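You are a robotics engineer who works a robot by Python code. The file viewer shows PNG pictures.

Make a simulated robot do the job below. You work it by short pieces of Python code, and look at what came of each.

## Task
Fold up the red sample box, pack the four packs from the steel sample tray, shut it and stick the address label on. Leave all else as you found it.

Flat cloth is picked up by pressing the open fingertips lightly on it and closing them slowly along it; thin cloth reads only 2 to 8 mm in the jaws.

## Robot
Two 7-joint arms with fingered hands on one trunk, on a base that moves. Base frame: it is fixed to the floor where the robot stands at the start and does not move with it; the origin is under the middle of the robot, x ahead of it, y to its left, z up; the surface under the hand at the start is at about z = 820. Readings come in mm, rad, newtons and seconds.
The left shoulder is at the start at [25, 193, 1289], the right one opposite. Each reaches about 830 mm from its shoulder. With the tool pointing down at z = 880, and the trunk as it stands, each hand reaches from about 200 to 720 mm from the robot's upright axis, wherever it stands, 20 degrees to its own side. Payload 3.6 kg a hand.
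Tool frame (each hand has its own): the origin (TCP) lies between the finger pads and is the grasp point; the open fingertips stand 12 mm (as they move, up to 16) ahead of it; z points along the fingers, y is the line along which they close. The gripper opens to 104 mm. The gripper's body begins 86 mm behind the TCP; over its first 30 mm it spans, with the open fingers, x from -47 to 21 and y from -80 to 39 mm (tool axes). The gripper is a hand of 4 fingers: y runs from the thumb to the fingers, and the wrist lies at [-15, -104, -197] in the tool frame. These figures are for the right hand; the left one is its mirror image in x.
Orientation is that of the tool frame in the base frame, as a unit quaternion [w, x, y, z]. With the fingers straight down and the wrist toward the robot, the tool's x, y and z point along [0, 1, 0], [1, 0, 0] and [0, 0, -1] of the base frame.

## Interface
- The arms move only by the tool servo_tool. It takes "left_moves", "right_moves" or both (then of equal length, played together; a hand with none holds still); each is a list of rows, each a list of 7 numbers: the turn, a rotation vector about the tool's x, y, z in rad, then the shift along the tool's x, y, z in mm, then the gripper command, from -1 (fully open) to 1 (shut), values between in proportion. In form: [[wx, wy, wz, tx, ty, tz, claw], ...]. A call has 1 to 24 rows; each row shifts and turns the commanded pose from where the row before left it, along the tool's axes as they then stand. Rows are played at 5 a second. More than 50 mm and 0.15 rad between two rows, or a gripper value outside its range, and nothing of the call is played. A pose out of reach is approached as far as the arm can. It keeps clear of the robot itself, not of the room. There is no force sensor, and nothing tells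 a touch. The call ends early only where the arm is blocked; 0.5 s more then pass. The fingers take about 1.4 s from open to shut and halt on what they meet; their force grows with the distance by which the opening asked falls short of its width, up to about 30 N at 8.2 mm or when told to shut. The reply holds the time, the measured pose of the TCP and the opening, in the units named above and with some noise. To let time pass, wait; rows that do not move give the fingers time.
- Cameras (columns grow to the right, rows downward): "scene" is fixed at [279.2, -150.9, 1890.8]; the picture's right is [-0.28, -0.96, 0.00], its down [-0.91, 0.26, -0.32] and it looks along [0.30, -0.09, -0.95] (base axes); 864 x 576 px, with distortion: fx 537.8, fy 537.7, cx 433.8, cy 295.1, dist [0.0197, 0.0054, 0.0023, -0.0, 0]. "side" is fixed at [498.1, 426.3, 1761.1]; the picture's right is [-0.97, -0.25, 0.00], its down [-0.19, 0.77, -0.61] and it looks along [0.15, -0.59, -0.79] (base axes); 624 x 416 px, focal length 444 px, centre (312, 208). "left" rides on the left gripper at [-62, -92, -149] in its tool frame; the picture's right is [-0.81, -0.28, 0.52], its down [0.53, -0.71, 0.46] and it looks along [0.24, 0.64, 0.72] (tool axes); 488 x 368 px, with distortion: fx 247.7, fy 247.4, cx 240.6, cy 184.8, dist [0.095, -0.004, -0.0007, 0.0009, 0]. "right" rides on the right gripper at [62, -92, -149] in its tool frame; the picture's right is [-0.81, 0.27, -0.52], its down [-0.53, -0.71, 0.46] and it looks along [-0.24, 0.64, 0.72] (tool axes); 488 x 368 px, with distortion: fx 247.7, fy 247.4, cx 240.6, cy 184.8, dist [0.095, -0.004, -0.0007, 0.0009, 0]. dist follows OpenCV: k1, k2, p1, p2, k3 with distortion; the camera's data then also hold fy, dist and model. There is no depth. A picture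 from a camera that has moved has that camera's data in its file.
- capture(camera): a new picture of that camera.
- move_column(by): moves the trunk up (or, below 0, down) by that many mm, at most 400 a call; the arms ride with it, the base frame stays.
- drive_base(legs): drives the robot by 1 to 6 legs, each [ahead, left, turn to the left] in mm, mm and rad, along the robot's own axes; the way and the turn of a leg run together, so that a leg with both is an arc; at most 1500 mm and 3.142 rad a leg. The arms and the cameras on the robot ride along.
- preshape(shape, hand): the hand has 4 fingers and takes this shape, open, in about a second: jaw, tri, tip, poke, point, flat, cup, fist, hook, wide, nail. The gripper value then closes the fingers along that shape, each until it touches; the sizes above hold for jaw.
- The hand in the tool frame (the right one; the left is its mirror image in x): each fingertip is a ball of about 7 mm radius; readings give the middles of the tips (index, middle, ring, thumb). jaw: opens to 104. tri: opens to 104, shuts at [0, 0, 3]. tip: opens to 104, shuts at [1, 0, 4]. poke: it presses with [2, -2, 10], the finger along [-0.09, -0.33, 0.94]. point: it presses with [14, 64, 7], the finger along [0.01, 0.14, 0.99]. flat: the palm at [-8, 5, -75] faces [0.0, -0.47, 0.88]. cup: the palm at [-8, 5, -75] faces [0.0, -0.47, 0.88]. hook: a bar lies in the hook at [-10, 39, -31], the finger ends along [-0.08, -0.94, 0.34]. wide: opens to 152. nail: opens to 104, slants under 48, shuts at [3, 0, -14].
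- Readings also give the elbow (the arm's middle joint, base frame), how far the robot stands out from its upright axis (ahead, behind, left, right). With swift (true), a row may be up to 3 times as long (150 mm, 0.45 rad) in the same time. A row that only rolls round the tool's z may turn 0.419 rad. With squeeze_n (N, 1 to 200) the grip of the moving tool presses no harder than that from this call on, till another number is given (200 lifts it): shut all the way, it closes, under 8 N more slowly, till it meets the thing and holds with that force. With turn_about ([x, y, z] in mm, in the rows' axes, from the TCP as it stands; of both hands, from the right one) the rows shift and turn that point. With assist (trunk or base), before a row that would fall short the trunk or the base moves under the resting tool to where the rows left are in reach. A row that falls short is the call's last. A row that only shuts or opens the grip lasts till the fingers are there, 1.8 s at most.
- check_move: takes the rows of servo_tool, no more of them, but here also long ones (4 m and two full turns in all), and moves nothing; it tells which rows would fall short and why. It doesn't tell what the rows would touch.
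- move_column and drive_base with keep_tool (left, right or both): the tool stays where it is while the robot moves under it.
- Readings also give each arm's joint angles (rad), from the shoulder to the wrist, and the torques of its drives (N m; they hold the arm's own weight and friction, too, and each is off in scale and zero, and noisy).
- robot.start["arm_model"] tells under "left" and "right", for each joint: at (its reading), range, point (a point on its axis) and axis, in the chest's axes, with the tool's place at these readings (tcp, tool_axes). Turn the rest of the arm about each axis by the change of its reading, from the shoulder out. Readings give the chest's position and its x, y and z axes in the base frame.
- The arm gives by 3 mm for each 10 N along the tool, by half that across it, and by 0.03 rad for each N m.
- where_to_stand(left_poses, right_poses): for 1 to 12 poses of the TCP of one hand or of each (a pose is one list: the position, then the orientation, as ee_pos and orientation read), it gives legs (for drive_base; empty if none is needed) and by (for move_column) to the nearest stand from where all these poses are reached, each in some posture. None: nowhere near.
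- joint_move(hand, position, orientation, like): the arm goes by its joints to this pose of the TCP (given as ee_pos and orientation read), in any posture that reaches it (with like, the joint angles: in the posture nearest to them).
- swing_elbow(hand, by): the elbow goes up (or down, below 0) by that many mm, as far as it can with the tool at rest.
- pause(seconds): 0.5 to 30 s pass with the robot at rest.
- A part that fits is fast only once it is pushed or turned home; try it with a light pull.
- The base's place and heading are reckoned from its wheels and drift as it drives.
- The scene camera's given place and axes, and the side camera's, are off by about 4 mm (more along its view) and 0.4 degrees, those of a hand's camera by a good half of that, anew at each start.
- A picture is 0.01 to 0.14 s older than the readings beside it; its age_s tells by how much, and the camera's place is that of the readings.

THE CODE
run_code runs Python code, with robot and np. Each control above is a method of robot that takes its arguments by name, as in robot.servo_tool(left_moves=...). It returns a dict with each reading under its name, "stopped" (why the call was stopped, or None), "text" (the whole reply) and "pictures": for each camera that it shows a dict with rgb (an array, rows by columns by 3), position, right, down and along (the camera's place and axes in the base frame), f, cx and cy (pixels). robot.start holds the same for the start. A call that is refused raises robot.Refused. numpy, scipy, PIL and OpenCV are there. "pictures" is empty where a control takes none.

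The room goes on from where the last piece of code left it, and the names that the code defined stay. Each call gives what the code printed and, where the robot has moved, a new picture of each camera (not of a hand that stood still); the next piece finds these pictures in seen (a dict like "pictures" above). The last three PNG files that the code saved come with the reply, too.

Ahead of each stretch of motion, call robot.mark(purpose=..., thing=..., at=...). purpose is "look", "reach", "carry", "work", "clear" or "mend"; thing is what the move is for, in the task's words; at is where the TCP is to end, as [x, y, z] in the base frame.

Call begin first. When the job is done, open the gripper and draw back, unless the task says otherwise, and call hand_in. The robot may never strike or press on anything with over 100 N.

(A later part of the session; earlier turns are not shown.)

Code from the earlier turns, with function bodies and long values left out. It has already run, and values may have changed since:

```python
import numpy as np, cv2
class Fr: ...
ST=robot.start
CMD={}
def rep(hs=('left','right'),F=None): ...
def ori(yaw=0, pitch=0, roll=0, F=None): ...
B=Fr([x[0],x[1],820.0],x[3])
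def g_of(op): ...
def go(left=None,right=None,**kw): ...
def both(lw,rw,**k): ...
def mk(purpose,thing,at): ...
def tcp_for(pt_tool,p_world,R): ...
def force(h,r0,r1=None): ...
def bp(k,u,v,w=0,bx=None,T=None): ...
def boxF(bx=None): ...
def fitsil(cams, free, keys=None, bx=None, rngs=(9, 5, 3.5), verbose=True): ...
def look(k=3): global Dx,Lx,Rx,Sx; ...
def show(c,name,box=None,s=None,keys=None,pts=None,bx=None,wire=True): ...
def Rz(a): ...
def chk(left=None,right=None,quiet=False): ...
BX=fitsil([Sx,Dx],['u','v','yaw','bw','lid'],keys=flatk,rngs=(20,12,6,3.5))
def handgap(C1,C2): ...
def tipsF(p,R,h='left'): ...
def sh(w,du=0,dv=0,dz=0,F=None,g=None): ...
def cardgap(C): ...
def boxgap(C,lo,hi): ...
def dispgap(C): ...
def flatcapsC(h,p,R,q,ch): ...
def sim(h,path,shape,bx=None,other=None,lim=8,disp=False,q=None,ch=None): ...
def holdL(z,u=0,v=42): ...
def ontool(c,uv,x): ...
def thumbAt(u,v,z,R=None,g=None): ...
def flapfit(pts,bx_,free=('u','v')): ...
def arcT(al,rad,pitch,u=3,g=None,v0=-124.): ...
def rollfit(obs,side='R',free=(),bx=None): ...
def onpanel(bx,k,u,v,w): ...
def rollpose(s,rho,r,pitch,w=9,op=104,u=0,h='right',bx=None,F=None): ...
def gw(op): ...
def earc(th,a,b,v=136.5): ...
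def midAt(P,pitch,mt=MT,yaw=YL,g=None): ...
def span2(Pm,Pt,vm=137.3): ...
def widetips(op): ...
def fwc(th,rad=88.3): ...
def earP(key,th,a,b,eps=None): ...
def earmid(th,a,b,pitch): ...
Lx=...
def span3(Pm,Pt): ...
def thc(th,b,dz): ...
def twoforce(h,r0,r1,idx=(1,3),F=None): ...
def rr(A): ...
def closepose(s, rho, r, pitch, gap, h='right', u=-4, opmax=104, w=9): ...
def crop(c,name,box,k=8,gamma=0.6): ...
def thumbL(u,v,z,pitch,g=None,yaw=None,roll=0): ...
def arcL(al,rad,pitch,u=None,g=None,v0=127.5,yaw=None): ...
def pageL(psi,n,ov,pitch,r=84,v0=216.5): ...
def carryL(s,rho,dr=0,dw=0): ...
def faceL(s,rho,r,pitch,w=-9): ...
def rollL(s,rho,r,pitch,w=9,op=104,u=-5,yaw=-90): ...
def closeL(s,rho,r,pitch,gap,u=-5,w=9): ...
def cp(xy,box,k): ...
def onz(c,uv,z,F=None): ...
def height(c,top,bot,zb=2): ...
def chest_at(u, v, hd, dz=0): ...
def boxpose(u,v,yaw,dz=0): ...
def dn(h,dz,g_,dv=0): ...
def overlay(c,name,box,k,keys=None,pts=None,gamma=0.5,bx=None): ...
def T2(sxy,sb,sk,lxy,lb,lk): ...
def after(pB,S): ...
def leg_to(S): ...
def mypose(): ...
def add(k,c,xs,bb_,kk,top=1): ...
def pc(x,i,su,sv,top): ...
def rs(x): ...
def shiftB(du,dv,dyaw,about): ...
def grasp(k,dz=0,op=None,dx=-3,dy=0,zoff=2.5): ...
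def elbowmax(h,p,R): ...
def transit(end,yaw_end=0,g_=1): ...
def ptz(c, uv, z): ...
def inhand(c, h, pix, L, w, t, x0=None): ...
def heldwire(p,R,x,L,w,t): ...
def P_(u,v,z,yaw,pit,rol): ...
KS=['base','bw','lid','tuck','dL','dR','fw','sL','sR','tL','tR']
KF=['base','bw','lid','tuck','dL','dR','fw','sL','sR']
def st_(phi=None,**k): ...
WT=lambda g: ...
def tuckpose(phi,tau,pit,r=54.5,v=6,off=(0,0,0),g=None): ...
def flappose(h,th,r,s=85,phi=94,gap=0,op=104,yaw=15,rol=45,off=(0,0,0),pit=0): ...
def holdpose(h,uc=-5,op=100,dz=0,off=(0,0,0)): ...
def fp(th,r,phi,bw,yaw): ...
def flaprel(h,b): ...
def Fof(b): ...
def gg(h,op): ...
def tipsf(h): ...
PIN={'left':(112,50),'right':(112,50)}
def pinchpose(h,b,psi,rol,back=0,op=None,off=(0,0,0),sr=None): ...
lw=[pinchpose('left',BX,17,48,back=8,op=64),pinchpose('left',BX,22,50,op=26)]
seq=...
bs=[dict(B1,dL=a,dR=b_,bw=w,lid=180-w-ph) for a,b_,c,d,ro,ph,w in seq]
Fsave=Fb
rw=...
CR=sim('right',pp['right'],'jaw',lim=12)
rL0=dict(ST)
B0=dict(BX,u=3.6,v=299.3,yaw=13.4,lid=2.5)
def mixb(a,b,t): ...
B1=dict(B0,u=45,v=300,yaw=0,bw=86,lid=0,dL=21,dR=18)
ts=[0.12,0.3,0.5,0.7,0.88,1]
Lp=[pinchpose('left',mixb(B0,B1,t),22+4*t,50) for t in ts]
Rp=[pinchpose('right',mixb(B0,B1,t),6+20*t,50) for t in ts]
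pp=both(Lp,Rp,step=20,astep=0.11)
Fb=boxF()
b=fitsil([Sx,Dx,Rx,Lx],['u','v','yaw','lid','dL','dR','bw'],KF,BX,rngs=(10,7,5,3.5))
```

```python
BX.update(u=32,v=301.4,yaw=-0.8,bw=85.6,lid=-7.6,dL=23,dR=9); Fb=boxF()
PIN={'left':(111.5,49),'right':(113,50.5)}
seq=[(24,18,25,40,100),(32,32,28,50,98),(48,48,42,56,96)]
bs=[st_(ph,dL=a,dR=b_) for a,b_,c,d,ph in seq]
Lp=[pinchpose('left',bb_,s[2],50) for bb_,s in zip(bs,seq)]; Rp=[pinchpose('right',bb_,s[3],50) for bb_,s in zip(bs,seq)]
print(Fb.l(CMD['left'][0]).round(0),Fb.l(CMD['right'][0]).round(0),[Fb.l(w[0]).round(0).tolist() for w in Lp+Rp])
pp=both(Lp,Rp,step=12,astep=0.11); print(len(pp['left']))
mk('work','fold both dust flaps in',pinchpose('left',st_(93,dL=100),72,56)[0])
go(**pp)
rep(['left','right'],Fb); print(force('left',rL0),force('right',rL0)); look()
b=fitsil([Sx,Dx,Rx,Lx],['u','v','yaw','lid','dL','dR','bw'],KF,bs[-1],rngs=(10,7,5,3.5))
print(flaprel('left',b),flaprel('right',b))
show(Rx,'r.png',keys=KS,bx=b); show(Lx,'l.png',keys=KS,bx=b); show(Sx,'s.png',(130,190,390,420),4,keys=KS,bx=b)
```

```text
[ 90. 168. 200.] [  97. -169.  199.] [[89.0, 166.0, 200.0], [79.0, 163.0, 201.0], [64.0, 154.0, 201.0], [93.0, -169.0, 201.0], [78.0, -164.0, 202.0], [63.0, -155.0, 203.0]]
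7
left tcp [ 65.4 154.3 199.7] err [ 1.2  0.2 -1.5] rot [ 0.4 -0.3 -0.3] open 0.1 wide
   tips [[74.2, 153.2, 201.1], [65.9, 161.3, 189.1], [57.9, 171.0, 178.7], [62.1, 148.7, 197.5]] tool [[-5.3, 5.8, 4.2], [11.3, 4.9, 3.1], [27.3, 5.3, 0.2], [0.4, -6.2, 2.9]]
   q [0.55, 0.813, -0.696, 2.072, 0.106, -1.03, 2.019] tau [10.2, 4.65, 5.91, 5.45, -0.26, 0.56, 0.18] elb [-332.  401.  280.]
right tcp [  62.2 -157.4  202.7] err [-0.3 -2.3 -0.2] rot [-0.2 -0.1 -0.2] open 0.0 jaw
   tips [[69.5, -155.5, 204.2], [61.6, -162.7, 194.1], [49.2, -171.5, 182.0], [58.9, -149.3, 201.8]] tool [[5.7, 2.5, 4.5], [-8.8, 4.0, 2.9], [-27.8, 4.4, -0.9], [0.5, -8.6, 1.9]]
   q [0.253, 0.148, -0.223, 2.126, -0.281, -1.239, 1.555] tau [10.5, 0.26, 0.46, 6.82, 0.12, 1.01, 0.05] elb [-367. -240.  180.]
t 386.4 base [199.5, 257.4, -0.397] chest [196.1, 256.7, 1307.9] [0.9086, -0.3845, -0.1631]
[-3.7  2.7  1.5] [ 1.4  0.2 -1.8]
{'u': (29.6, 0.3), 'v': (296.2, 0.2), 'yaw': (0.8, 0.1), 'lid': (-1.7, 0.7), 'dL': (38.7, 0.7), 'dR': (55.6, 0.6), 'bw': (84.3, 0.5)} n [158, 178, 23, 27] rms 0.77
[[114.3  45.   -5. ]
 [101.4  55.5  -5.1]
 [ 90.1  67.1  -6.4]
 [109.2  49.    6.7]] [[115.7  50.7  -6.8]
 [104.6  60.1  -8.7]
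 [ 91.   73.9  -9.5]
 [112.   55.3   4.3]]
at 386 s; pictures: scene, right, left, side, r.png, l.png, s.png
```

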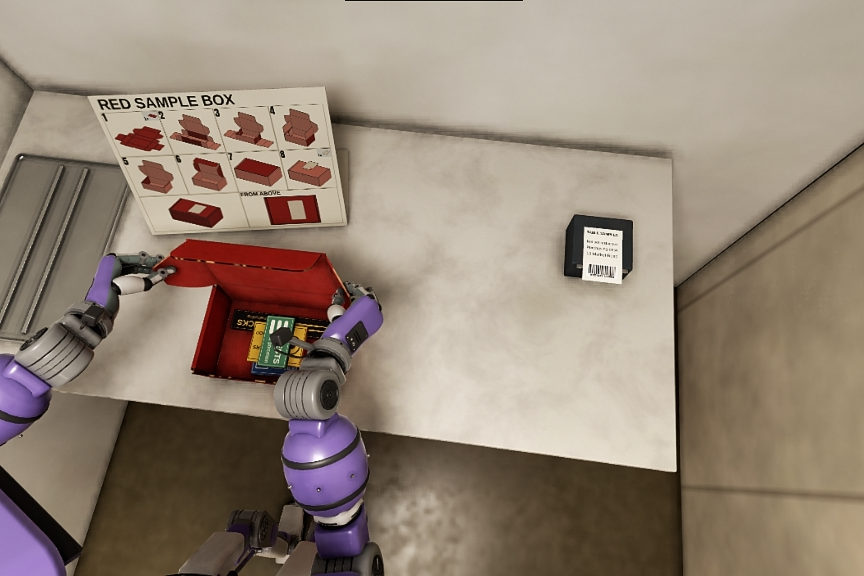

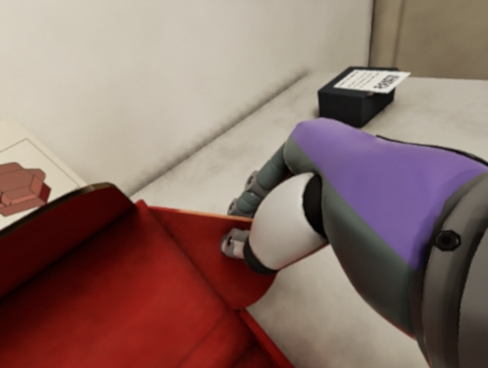

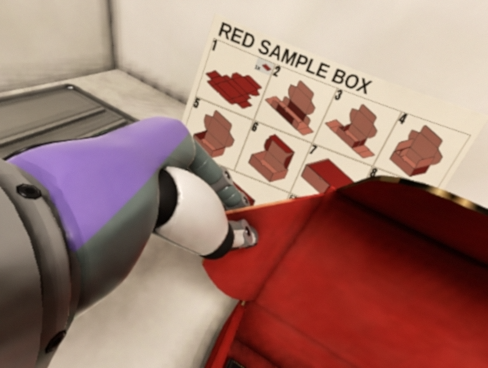

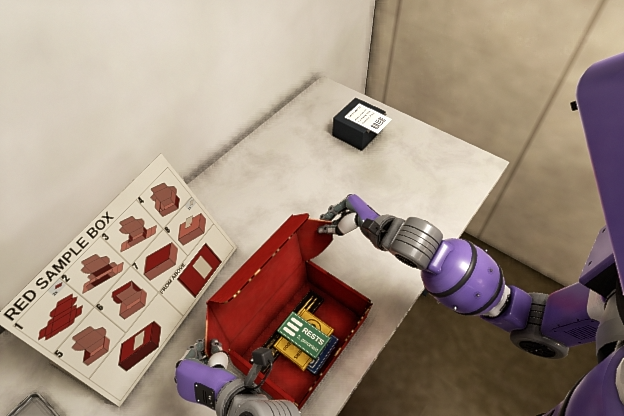

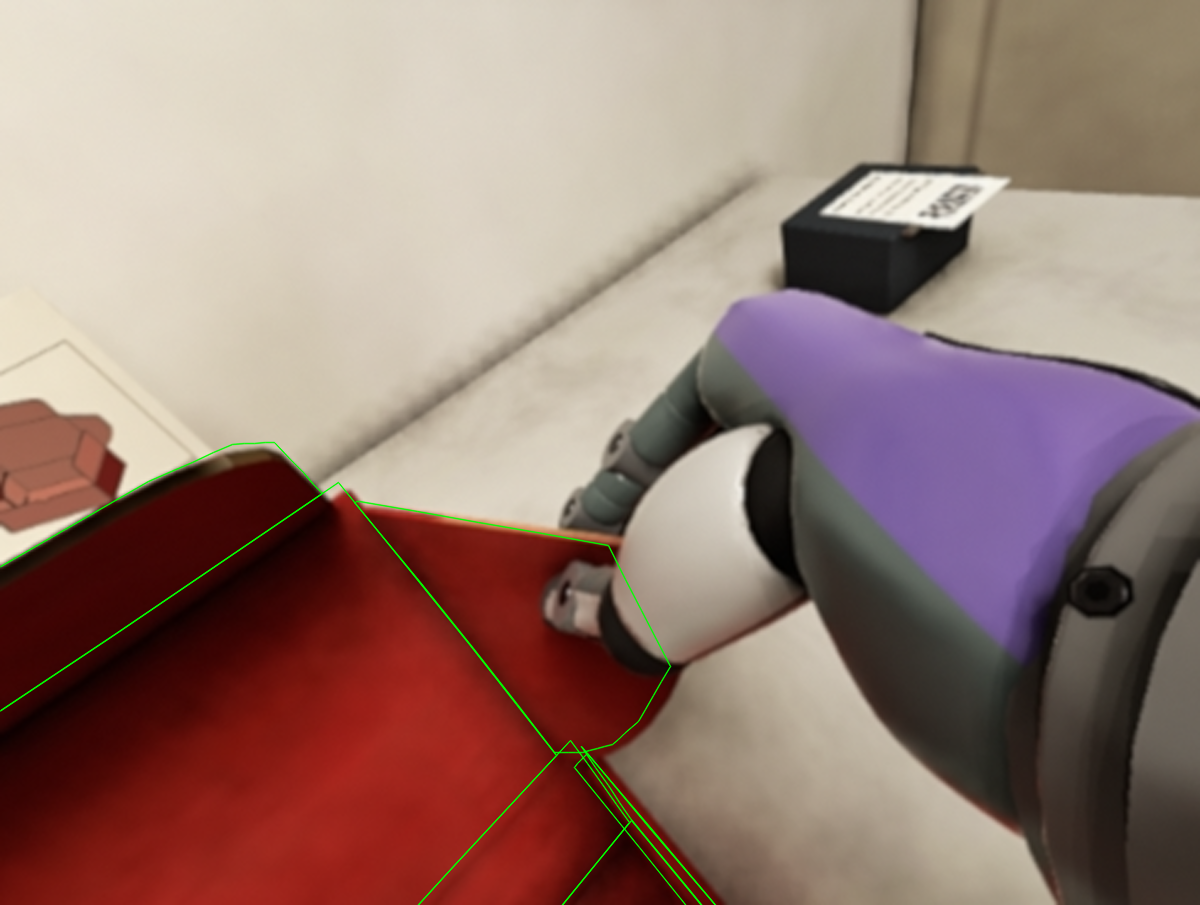

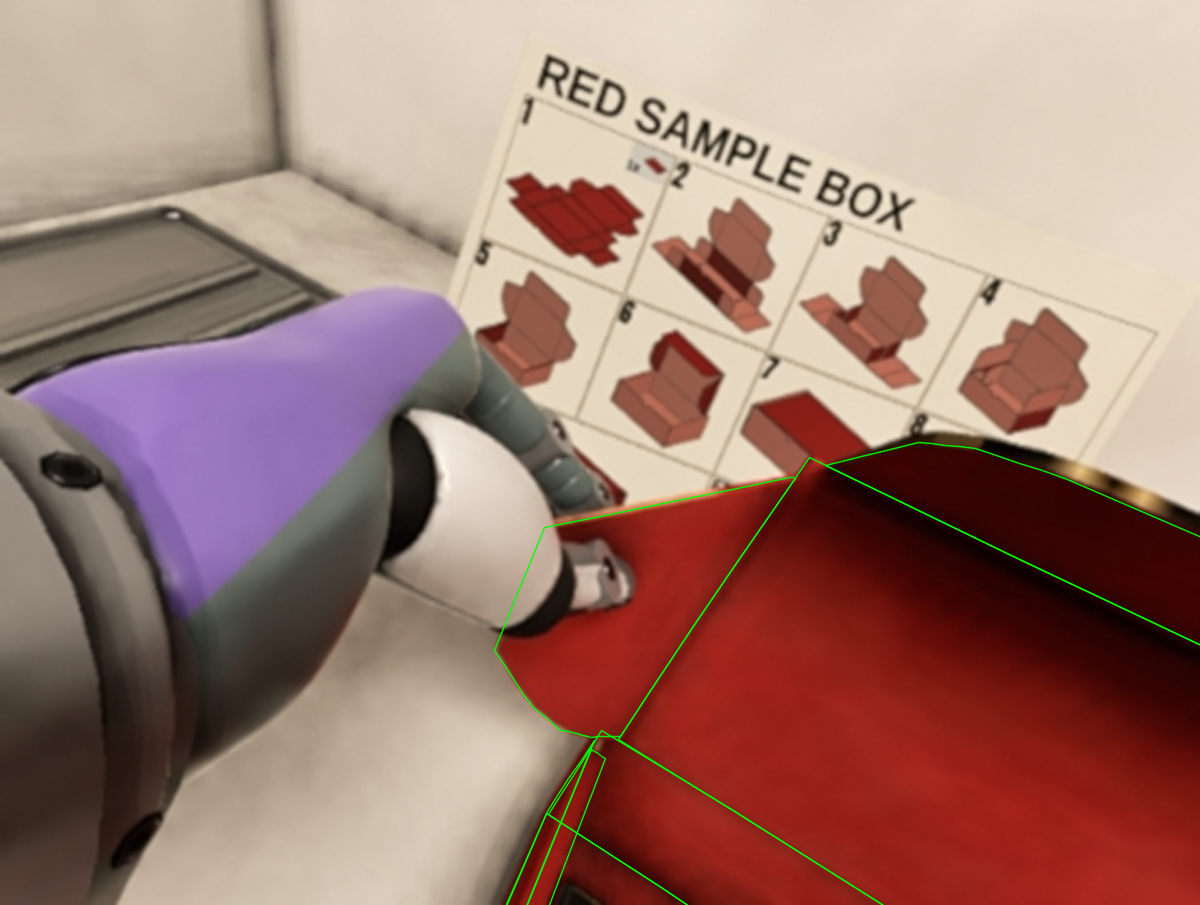

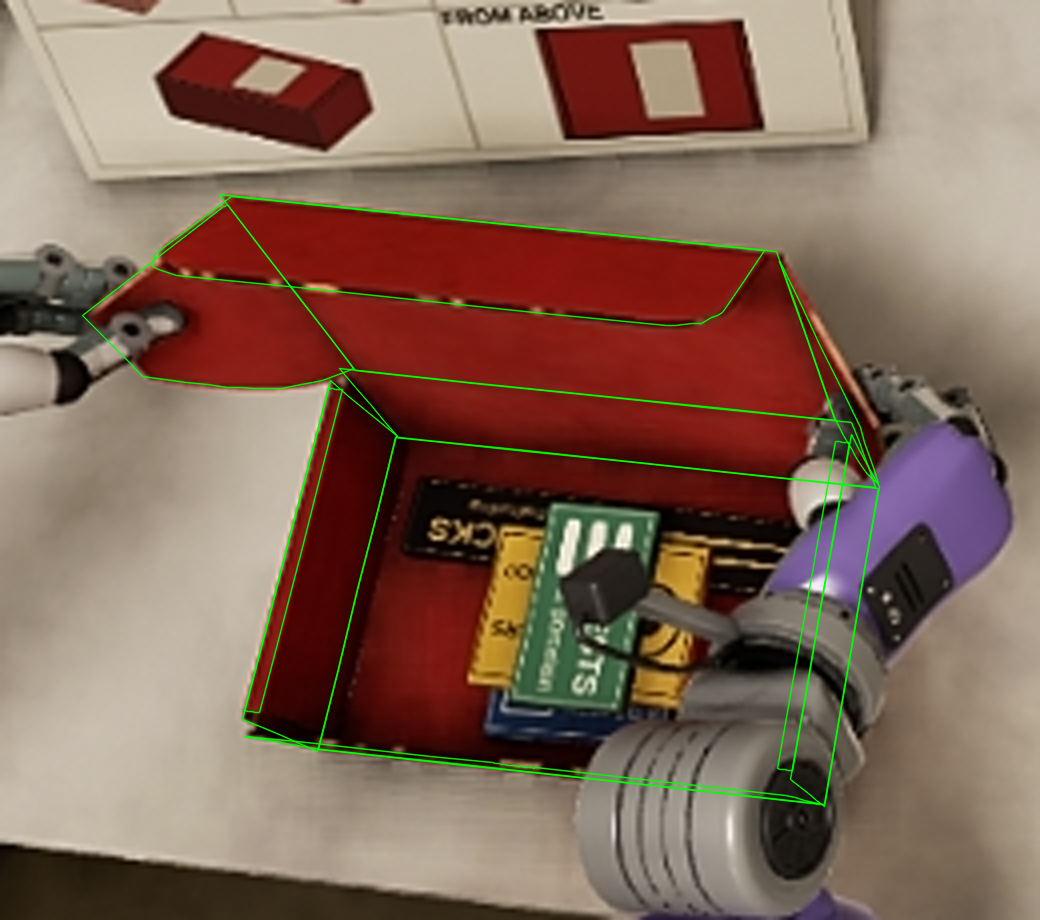

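```python
BX.update(u=29.8,v=295.8,yaw=0.8,bw=85,lid=-2.3,dL=39,dR=55); Fb=boxF()
PIN={'left':(111,48),'right':(113,52)}
seq=[(58,60,62,54,96,50),(80,80,72,63,94,52),(101,101,72,72,93,55)]
bs=[st_(s[4],dL=s[0],dR=s[1]) for s in seq]
Lp=[pinchpose('left',bb_,s[2],s[5]) for bb_,s in zip(bs,seq)]; Rp=[pinchpose('right',bb_,s[3],s[5]) for bb_,s in zip(bs,seq)]
print(Fb.l(CMD['left'][0]).round(0),Fb.l(CMD['right'][0]).round(0),[Fb.l(w[0]).round(0).tolist() for w in Lp+Rp])
CR=sim('right',Rp,'jaw',bx=bs,lim=3); CL=sim('left',Lp,WT,bx=bs,other=CR,lim=3)
pp=both(Lp,Rp,step=12,astep=0.11); print(len(pp['left']))
if chk(**pp):
    go(**pp)
    rep(['left','right'],Fb); print(force('left',rL0),force('right',rL0)); look()
    b=fitsil([Sx,Dx,Rx,Lx],['u','v','yaw','lid','dL','dR','bw'],KF,bs[-1],rngs=(10,7,5,3.5))
    print(flaprel('left',b),flaprel('right',b))
    show(Rx,'r.png',keys=KS,bx=b); show(Lx,'l.png',keys=KS,bx=b); show(Dx,'d.png',(130,150,430,416),4,keys=KS,bx=b)
```

```text
[ 71. 158. 201.] [  60. -151.  203.] [[60.0, 147.0, 201.0], [49.0, 129.0, 200.0], [47.0, 112.0, 200.0], [56.0, -147.0, 204.0], [45.0, -130.0, 203.0], [43.0, -111.0, 202.0]]
0 [[57.0, -155.0, 193.0], [53.0, -139.0, 202.0]] ik 0 q4 2.14 {'dR/i2': -1, 'dR/m2': 1, 'dR/t2': -4}  
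1 [[45.0, -138.0, 192.0], [44.0, -122.0, 201.0]] ik 0 q4 2.15 {'dR/i2': -2, 'dR/m2': 1, 'dR/t2': -4}  
2 [[42.0, -119.0, 190.0], [43.0, -103.0, 200.0]] ik 0 q4 2.09 {'dR/i2': -3, 'dR/m2': 1, 'dR/t1': -1, 'dR/t2': -5}  
0 [[60.0, 155.0, 190.0], [58.0, 139.0, 199.0]] ik 0 q4 2.11 {'dL/i2': -1, 'dL/m2': 0, 'dL/r2': 0, 'dL/t2': -5} (165, 'cam', 'cam') 
1 [[47.0, 137.0, 189.0], [49.0, 122.0, 199.0]] ik 0 q4 2.07 {'dL/i2': -1, 'dL/m2': 1, 'dL/r2': 3, 'dL/t2': -5} (89, 'wrist', 'wrist') 
2 [[46.0, 119.0, 188.0], [47.0, 105.0, 198.0]] ik 0 q4 2.05 {'dL/i2': -3, 'dL/m2': 1, 'dL/t1': -4, 'dL/t2': -5} (25, 'wrist', 'wrist') 
8
every row is in reach
left tcp [ 45.4 116.  199.4] err [-1.2  4.1 -0.2] rot [ 0.7 -0.   0.9] open 0.1 wide
   tips [[53.5, 122.3, 201.2], [43.1, 122.0, 188.4], [31.0, 123.0, 177.4], [46.7, 109.0, 198.5]] tool [[-4.8, 8.4, 3.8], [11.3, 4.9, 3.1], [27.1, 2.2, -0.2], [-1.2, -6.3, 3.2]]
   q [0.527, 0.37, -0.848, 2.049, -0.545, -1.674, 2.34] tau [8.73, -4.8, -0.67, 6.51, 1.21, 2.16, -0.13] elb [-300.  295.  214.]
right tcp [  41.4 -115.   201.2] err [-1.4 -3.8 -0.6] rot [-0.4  0.  -1. ] open 0.0 jaw
   tips [[49.5, -118.7, 204.3], [38.4, -119.1, 192.1], [26.4, -119.5, 179.5], [41.5, -107.1, 201.8]] tool [[6.4, 5.9, 3.7], [-9.8, 3.0, 2.0], [-26.8, -0.2, -0.3], [1.9, -7.5, 1.6]]
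   q [0.284, 0.134, -0.529, 2.084, -0.696, -1.431, 2.021] tau [10.31, -4.35, -3.82, 7.93, 0.83, 2.21, -0.07] elb [-368. -211.  177.]
t 388.5 base [199.5, 257.4, -0.397] chest [196.1, 256.7, 1307.8] [0.9086, -0.3845, -0.1633]
[10.3 15.3 -3.4] [ 13.7 -10.  -10.1]
{'u': (33.4, 0.7), 'v': (296.9, 0.2), 'yaw': (0.2, 0.1), 'lid': (1.2, 1.2), 'dL': (94.7, 1.1), 'dR': (95.2, 0.5), 'bw': (84.9, 0.9)} n [93, 181, 44] rms 0.59
[[113.5  48.2  -7.8]
 [100.   57.7  -8.1]
 [ 88.2  68.9 -10. ]
 [110.3  55.7   5. ]] [[116.5  50.1  -5.7]
 [103.5  60.2  -7.2]
 [ 90.1  71.3  -8.7]
 [113.4  59.    5. ]]
at 388 s; pictures: scene, right, left, side, r.png, l.png, d.png
```

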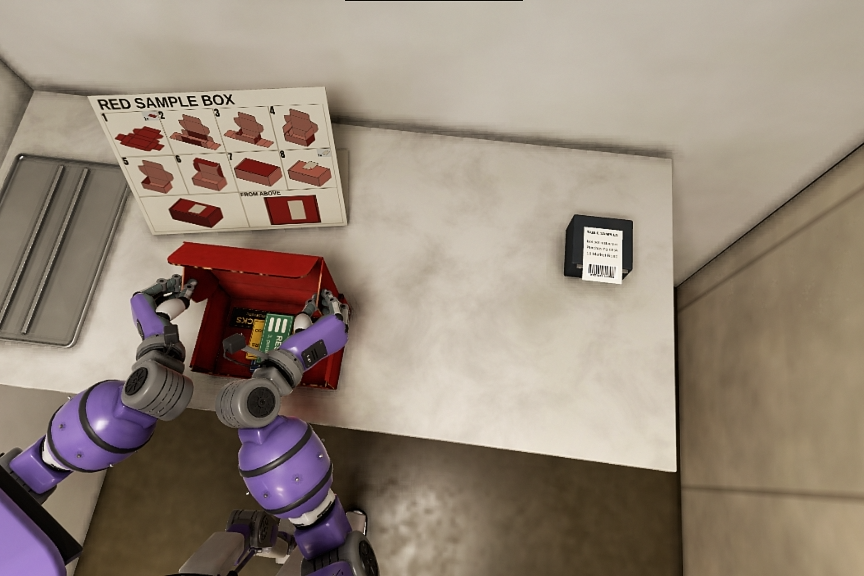

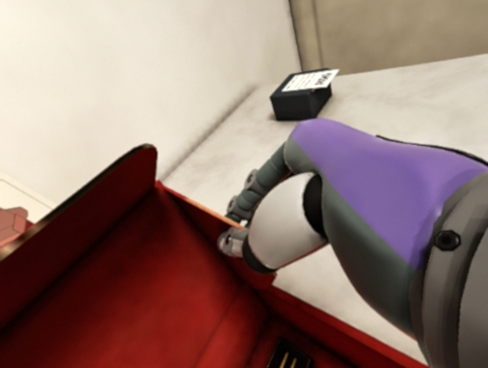

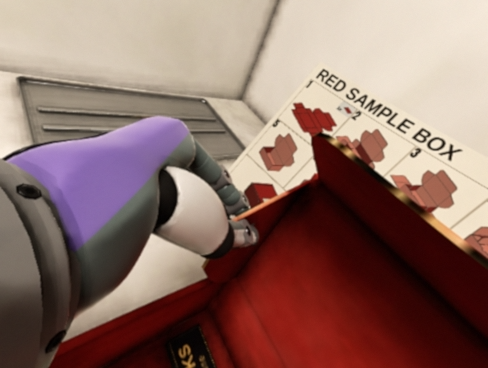

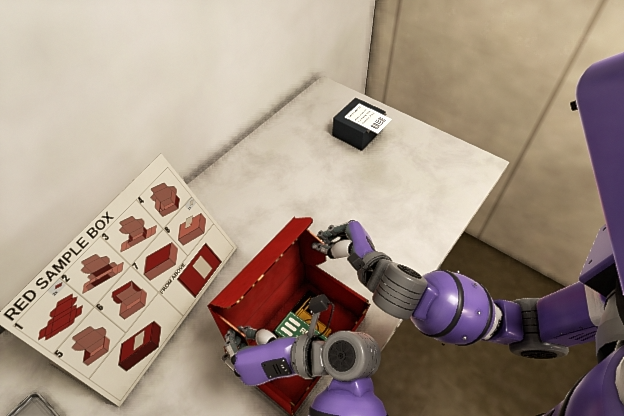

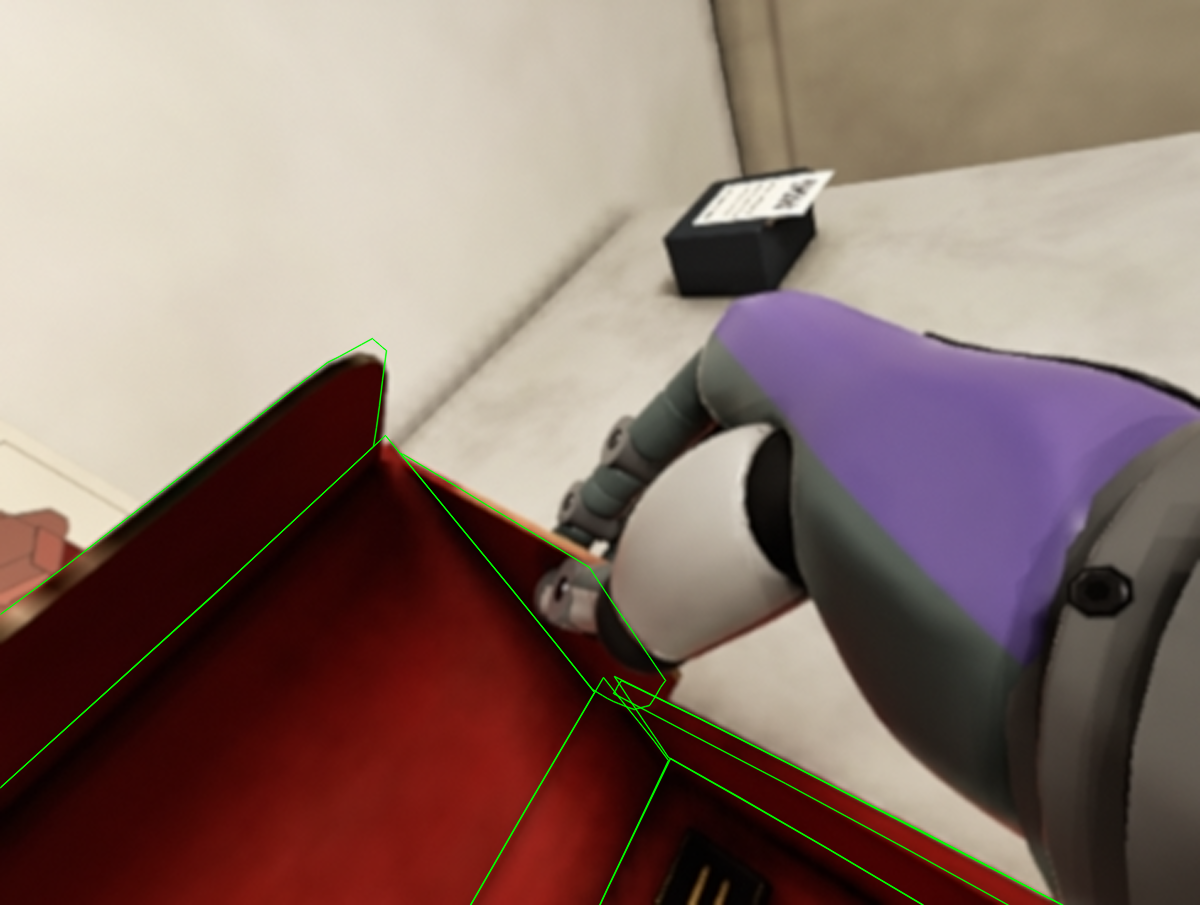

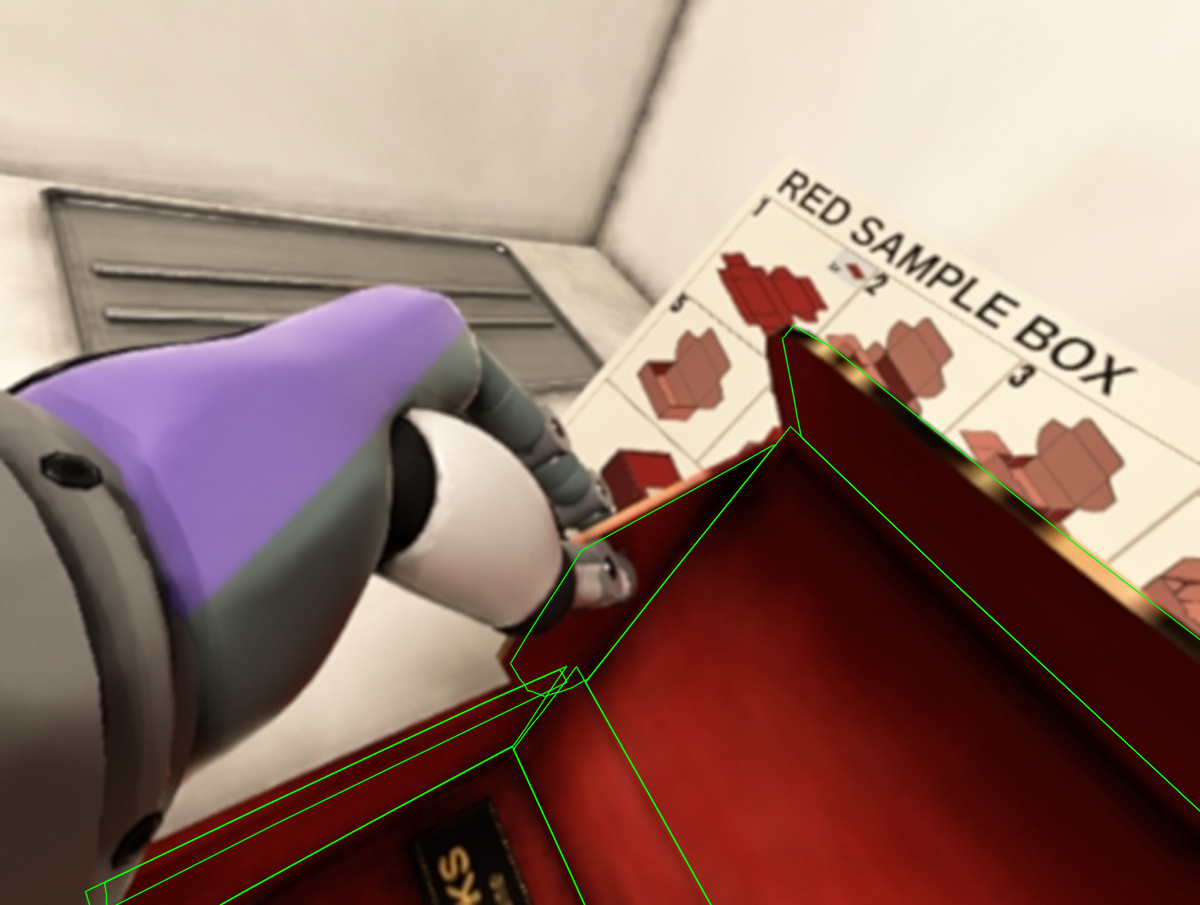

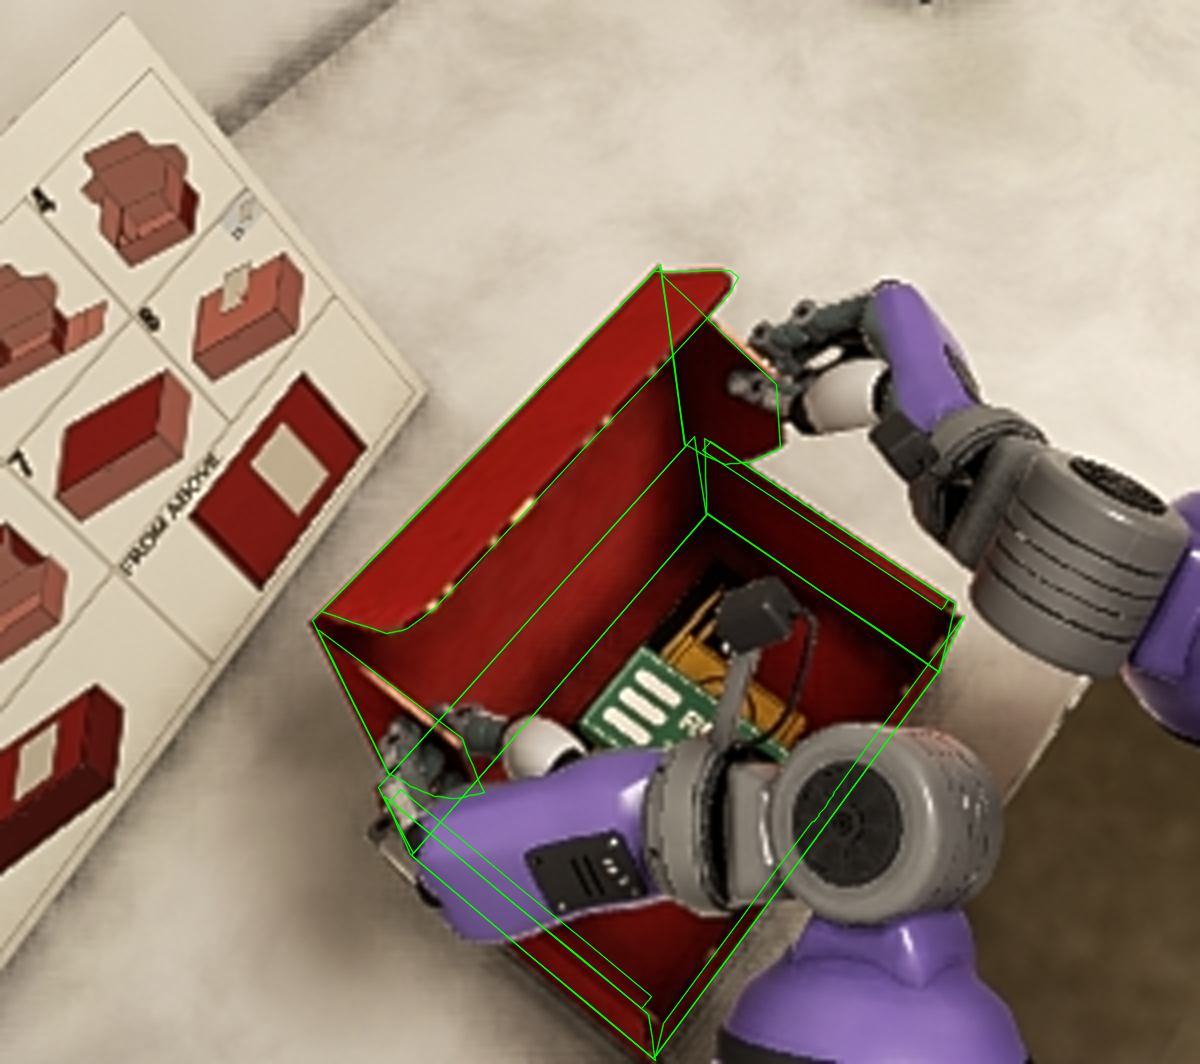

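```python
BX.update(u=33.0,v=296.8,yaw=0.3,bw=85,lid=1.2,dL=95,dR=95); Fb=boxF()
PIN={'left':(111.3,51.5),'right':(114,55)}
seq=[(105,92,72,56,85.5),(105,82,72,59,88.5),(105,70,72,63,89.7)]
def stb(th,ph,bw,**k): return dict(BX,dL=th,dR=th,bw=bw,lid=180-bw-ph,**k)
bs=[stb(s[0],s[1],s[4]) for s in seq]
Lp=[pinchpose('left',bb_,s[2],s[3]) for bb_,s in zip(bs,seq)]; Rp=[pinchpose('right',bb_,s[2],s[3]) for bb_,s in zip(bs,seq)]
print(Fb.l(CMD['left'][0]).round(0),Fb.l(CMD['right'][0]).round(0),[Fb.l(w[0]).round(0).tolist() for w in Lp+Rp])
CR=sim('right',Rp,'jaw',bx=bs,lim=-9); CL=sim('left',Lp,WT,bx=bs,other=CR,lim=-9)
pp=both(Lp,Rp,step=11,astep=0.11); print(len(pp['left']))
if chk(**pp):
    mk('work','shut the lid, dust flaps inside',pinchpose('left',stb(98,45,90),72,72)[0])
    r1=dict(ST)
    go(**pp)
    rep(['left','right'],Fb); print(force('left',r1),force('right',r1)); look()
    b=fitsil([Sx,Dx,Rx,Lx],['u','v','yaw','lid','dL','dR','bw'],KF,stb(98,70,89.7),rngs=(10,7,5,3.5))
    print(flaprel('left',b),flaprel('right',b))
    crop(Rx,'r.png',(160,130,400,340),5,gamma=0.6); crop(Lx,'l.png',(100,130,340,340),5,gamma=0.6); show(Dx,'d.png',(130,150,430,416),4,keys=KS,bx=b)
```

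```text
[ 42. 111. 200.] [  41. -112.  202.] [[41.0, 108.0, 199.0], [18.0, 108.0, 190.0], [-4.0, 108.0, 174.0], [38.0, -107.0, 202.0], [14.0, -107.0, 192.0], [-8.0, -107.0, 175.0]]
0 [[37.0, -114.0, 191.0], [38.0, -98.0, 200.0]] ik 0 q4 2.08 {}  
1 [[14.0, -114.0, 180.0], [14.0, -98.0, 190.0]] ik 0 q4 2.13 {}  
2 [[-7.0, -114.0, 164.0], [-8.0, -98.0, 174.0]] ik 0 q4 2.13 {}  
0 [[41.0, 115.0, 188.0], [41.0, 100.0, 198.0]] ik 0 q4 2.05 {} (18, 'wrist', 'wrist') 
1 [[18.0, 115.0, 178.0], [18.0, 100.0, 188.0]] ik 0 q4 2.1 {} (21, 'wrist', 'wrist') 
2 [[-3.0, 115.0, 162.0], [-4.0, 100.0, 172.0]] ik 0 q4 2.1 {} (24, 'wrist', 'wrist') 
7
every row is in reach
left tcp [ -3.8 113.1 177.6] err [0.1 5.3 3.8] rot [ 0.5 -1.2  1.3] open 0.1 wide
   tips [[4.3, 119.8, 181.3], [-5.0, 119.6, 164.9], [-13.9, 120.0, 153.1], [-3.4, 107.8, 176.5]] tool [[-5.8, 8.8, 3.7], [12.8, 5.7, 2.9], [27.2, 3.3, 0.3], [0.1, -5.0, 2.2]]
   q [0.36, 0.438, -0.941, 2.098, -0.778, -1.576, 2.573] tau [3.99, -1.76, -1.88, 4.43, 2.26, 2.05, -0.36] elb [-359.  310.  202.]
right tcp [ -11.  -112.6  177.7] err [-2.9 -5.7  2.5] rot [-0.3 -0.5 -1.3] open 0.0 jaw
   tips [[-1.9, -117.3, 182.0], [-11.1, -117.7, 167.3], [-22.7, -116.1, 153.9], [-10.2, -105.2, 179.0]] tool [[7.1, 7.1, 4.7], [-10.0, 4.7, 3.3], [-26.8, -0.2, -0.3], [2.5, -6.9, 2.0]]
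   q [0.082, 0.218, -0.614, 2.135, -0.904, -1.295, 2.311] tau [5.27, -3.11, -5.81, 5.55, 1.62, 2.26, -0.48] elb [-435. -238.  175.]
t 390.3 base [199.5, 257.4, -0.397] chest [193.6, 257.1, 1308.5] [0.9089, -0.3846, -0.1614]
[-0.4  0.1  6.1] [ 3.8 -2.8  3.6]
{'u': (29.0, 0.5), 'v': (296.5, 0.2), 'yaw': (-0.6, 0.1), 'lid': (17.4, 0.6), 'dL': (85.8, 2.1), 'dR': (95.6, 0.5), 'bw': (88.6, 0.5)} n [110, 233, 28, 5] rms 0.62
[[114.   48.    1.3]
 [100.8  61.4   2.6]
 [ 91.9  73.3   3.3]
 [111.5  55.7  14. ]] [[115.4  50.   -3.9]
 [103.8  62.7  -5.6]
 [ 94.1  77.7  -5.8]
 [114.8  60.1   7.2]]
at 390 s; pictures: scene, right, left, side, r.png, l.png, d.png
```

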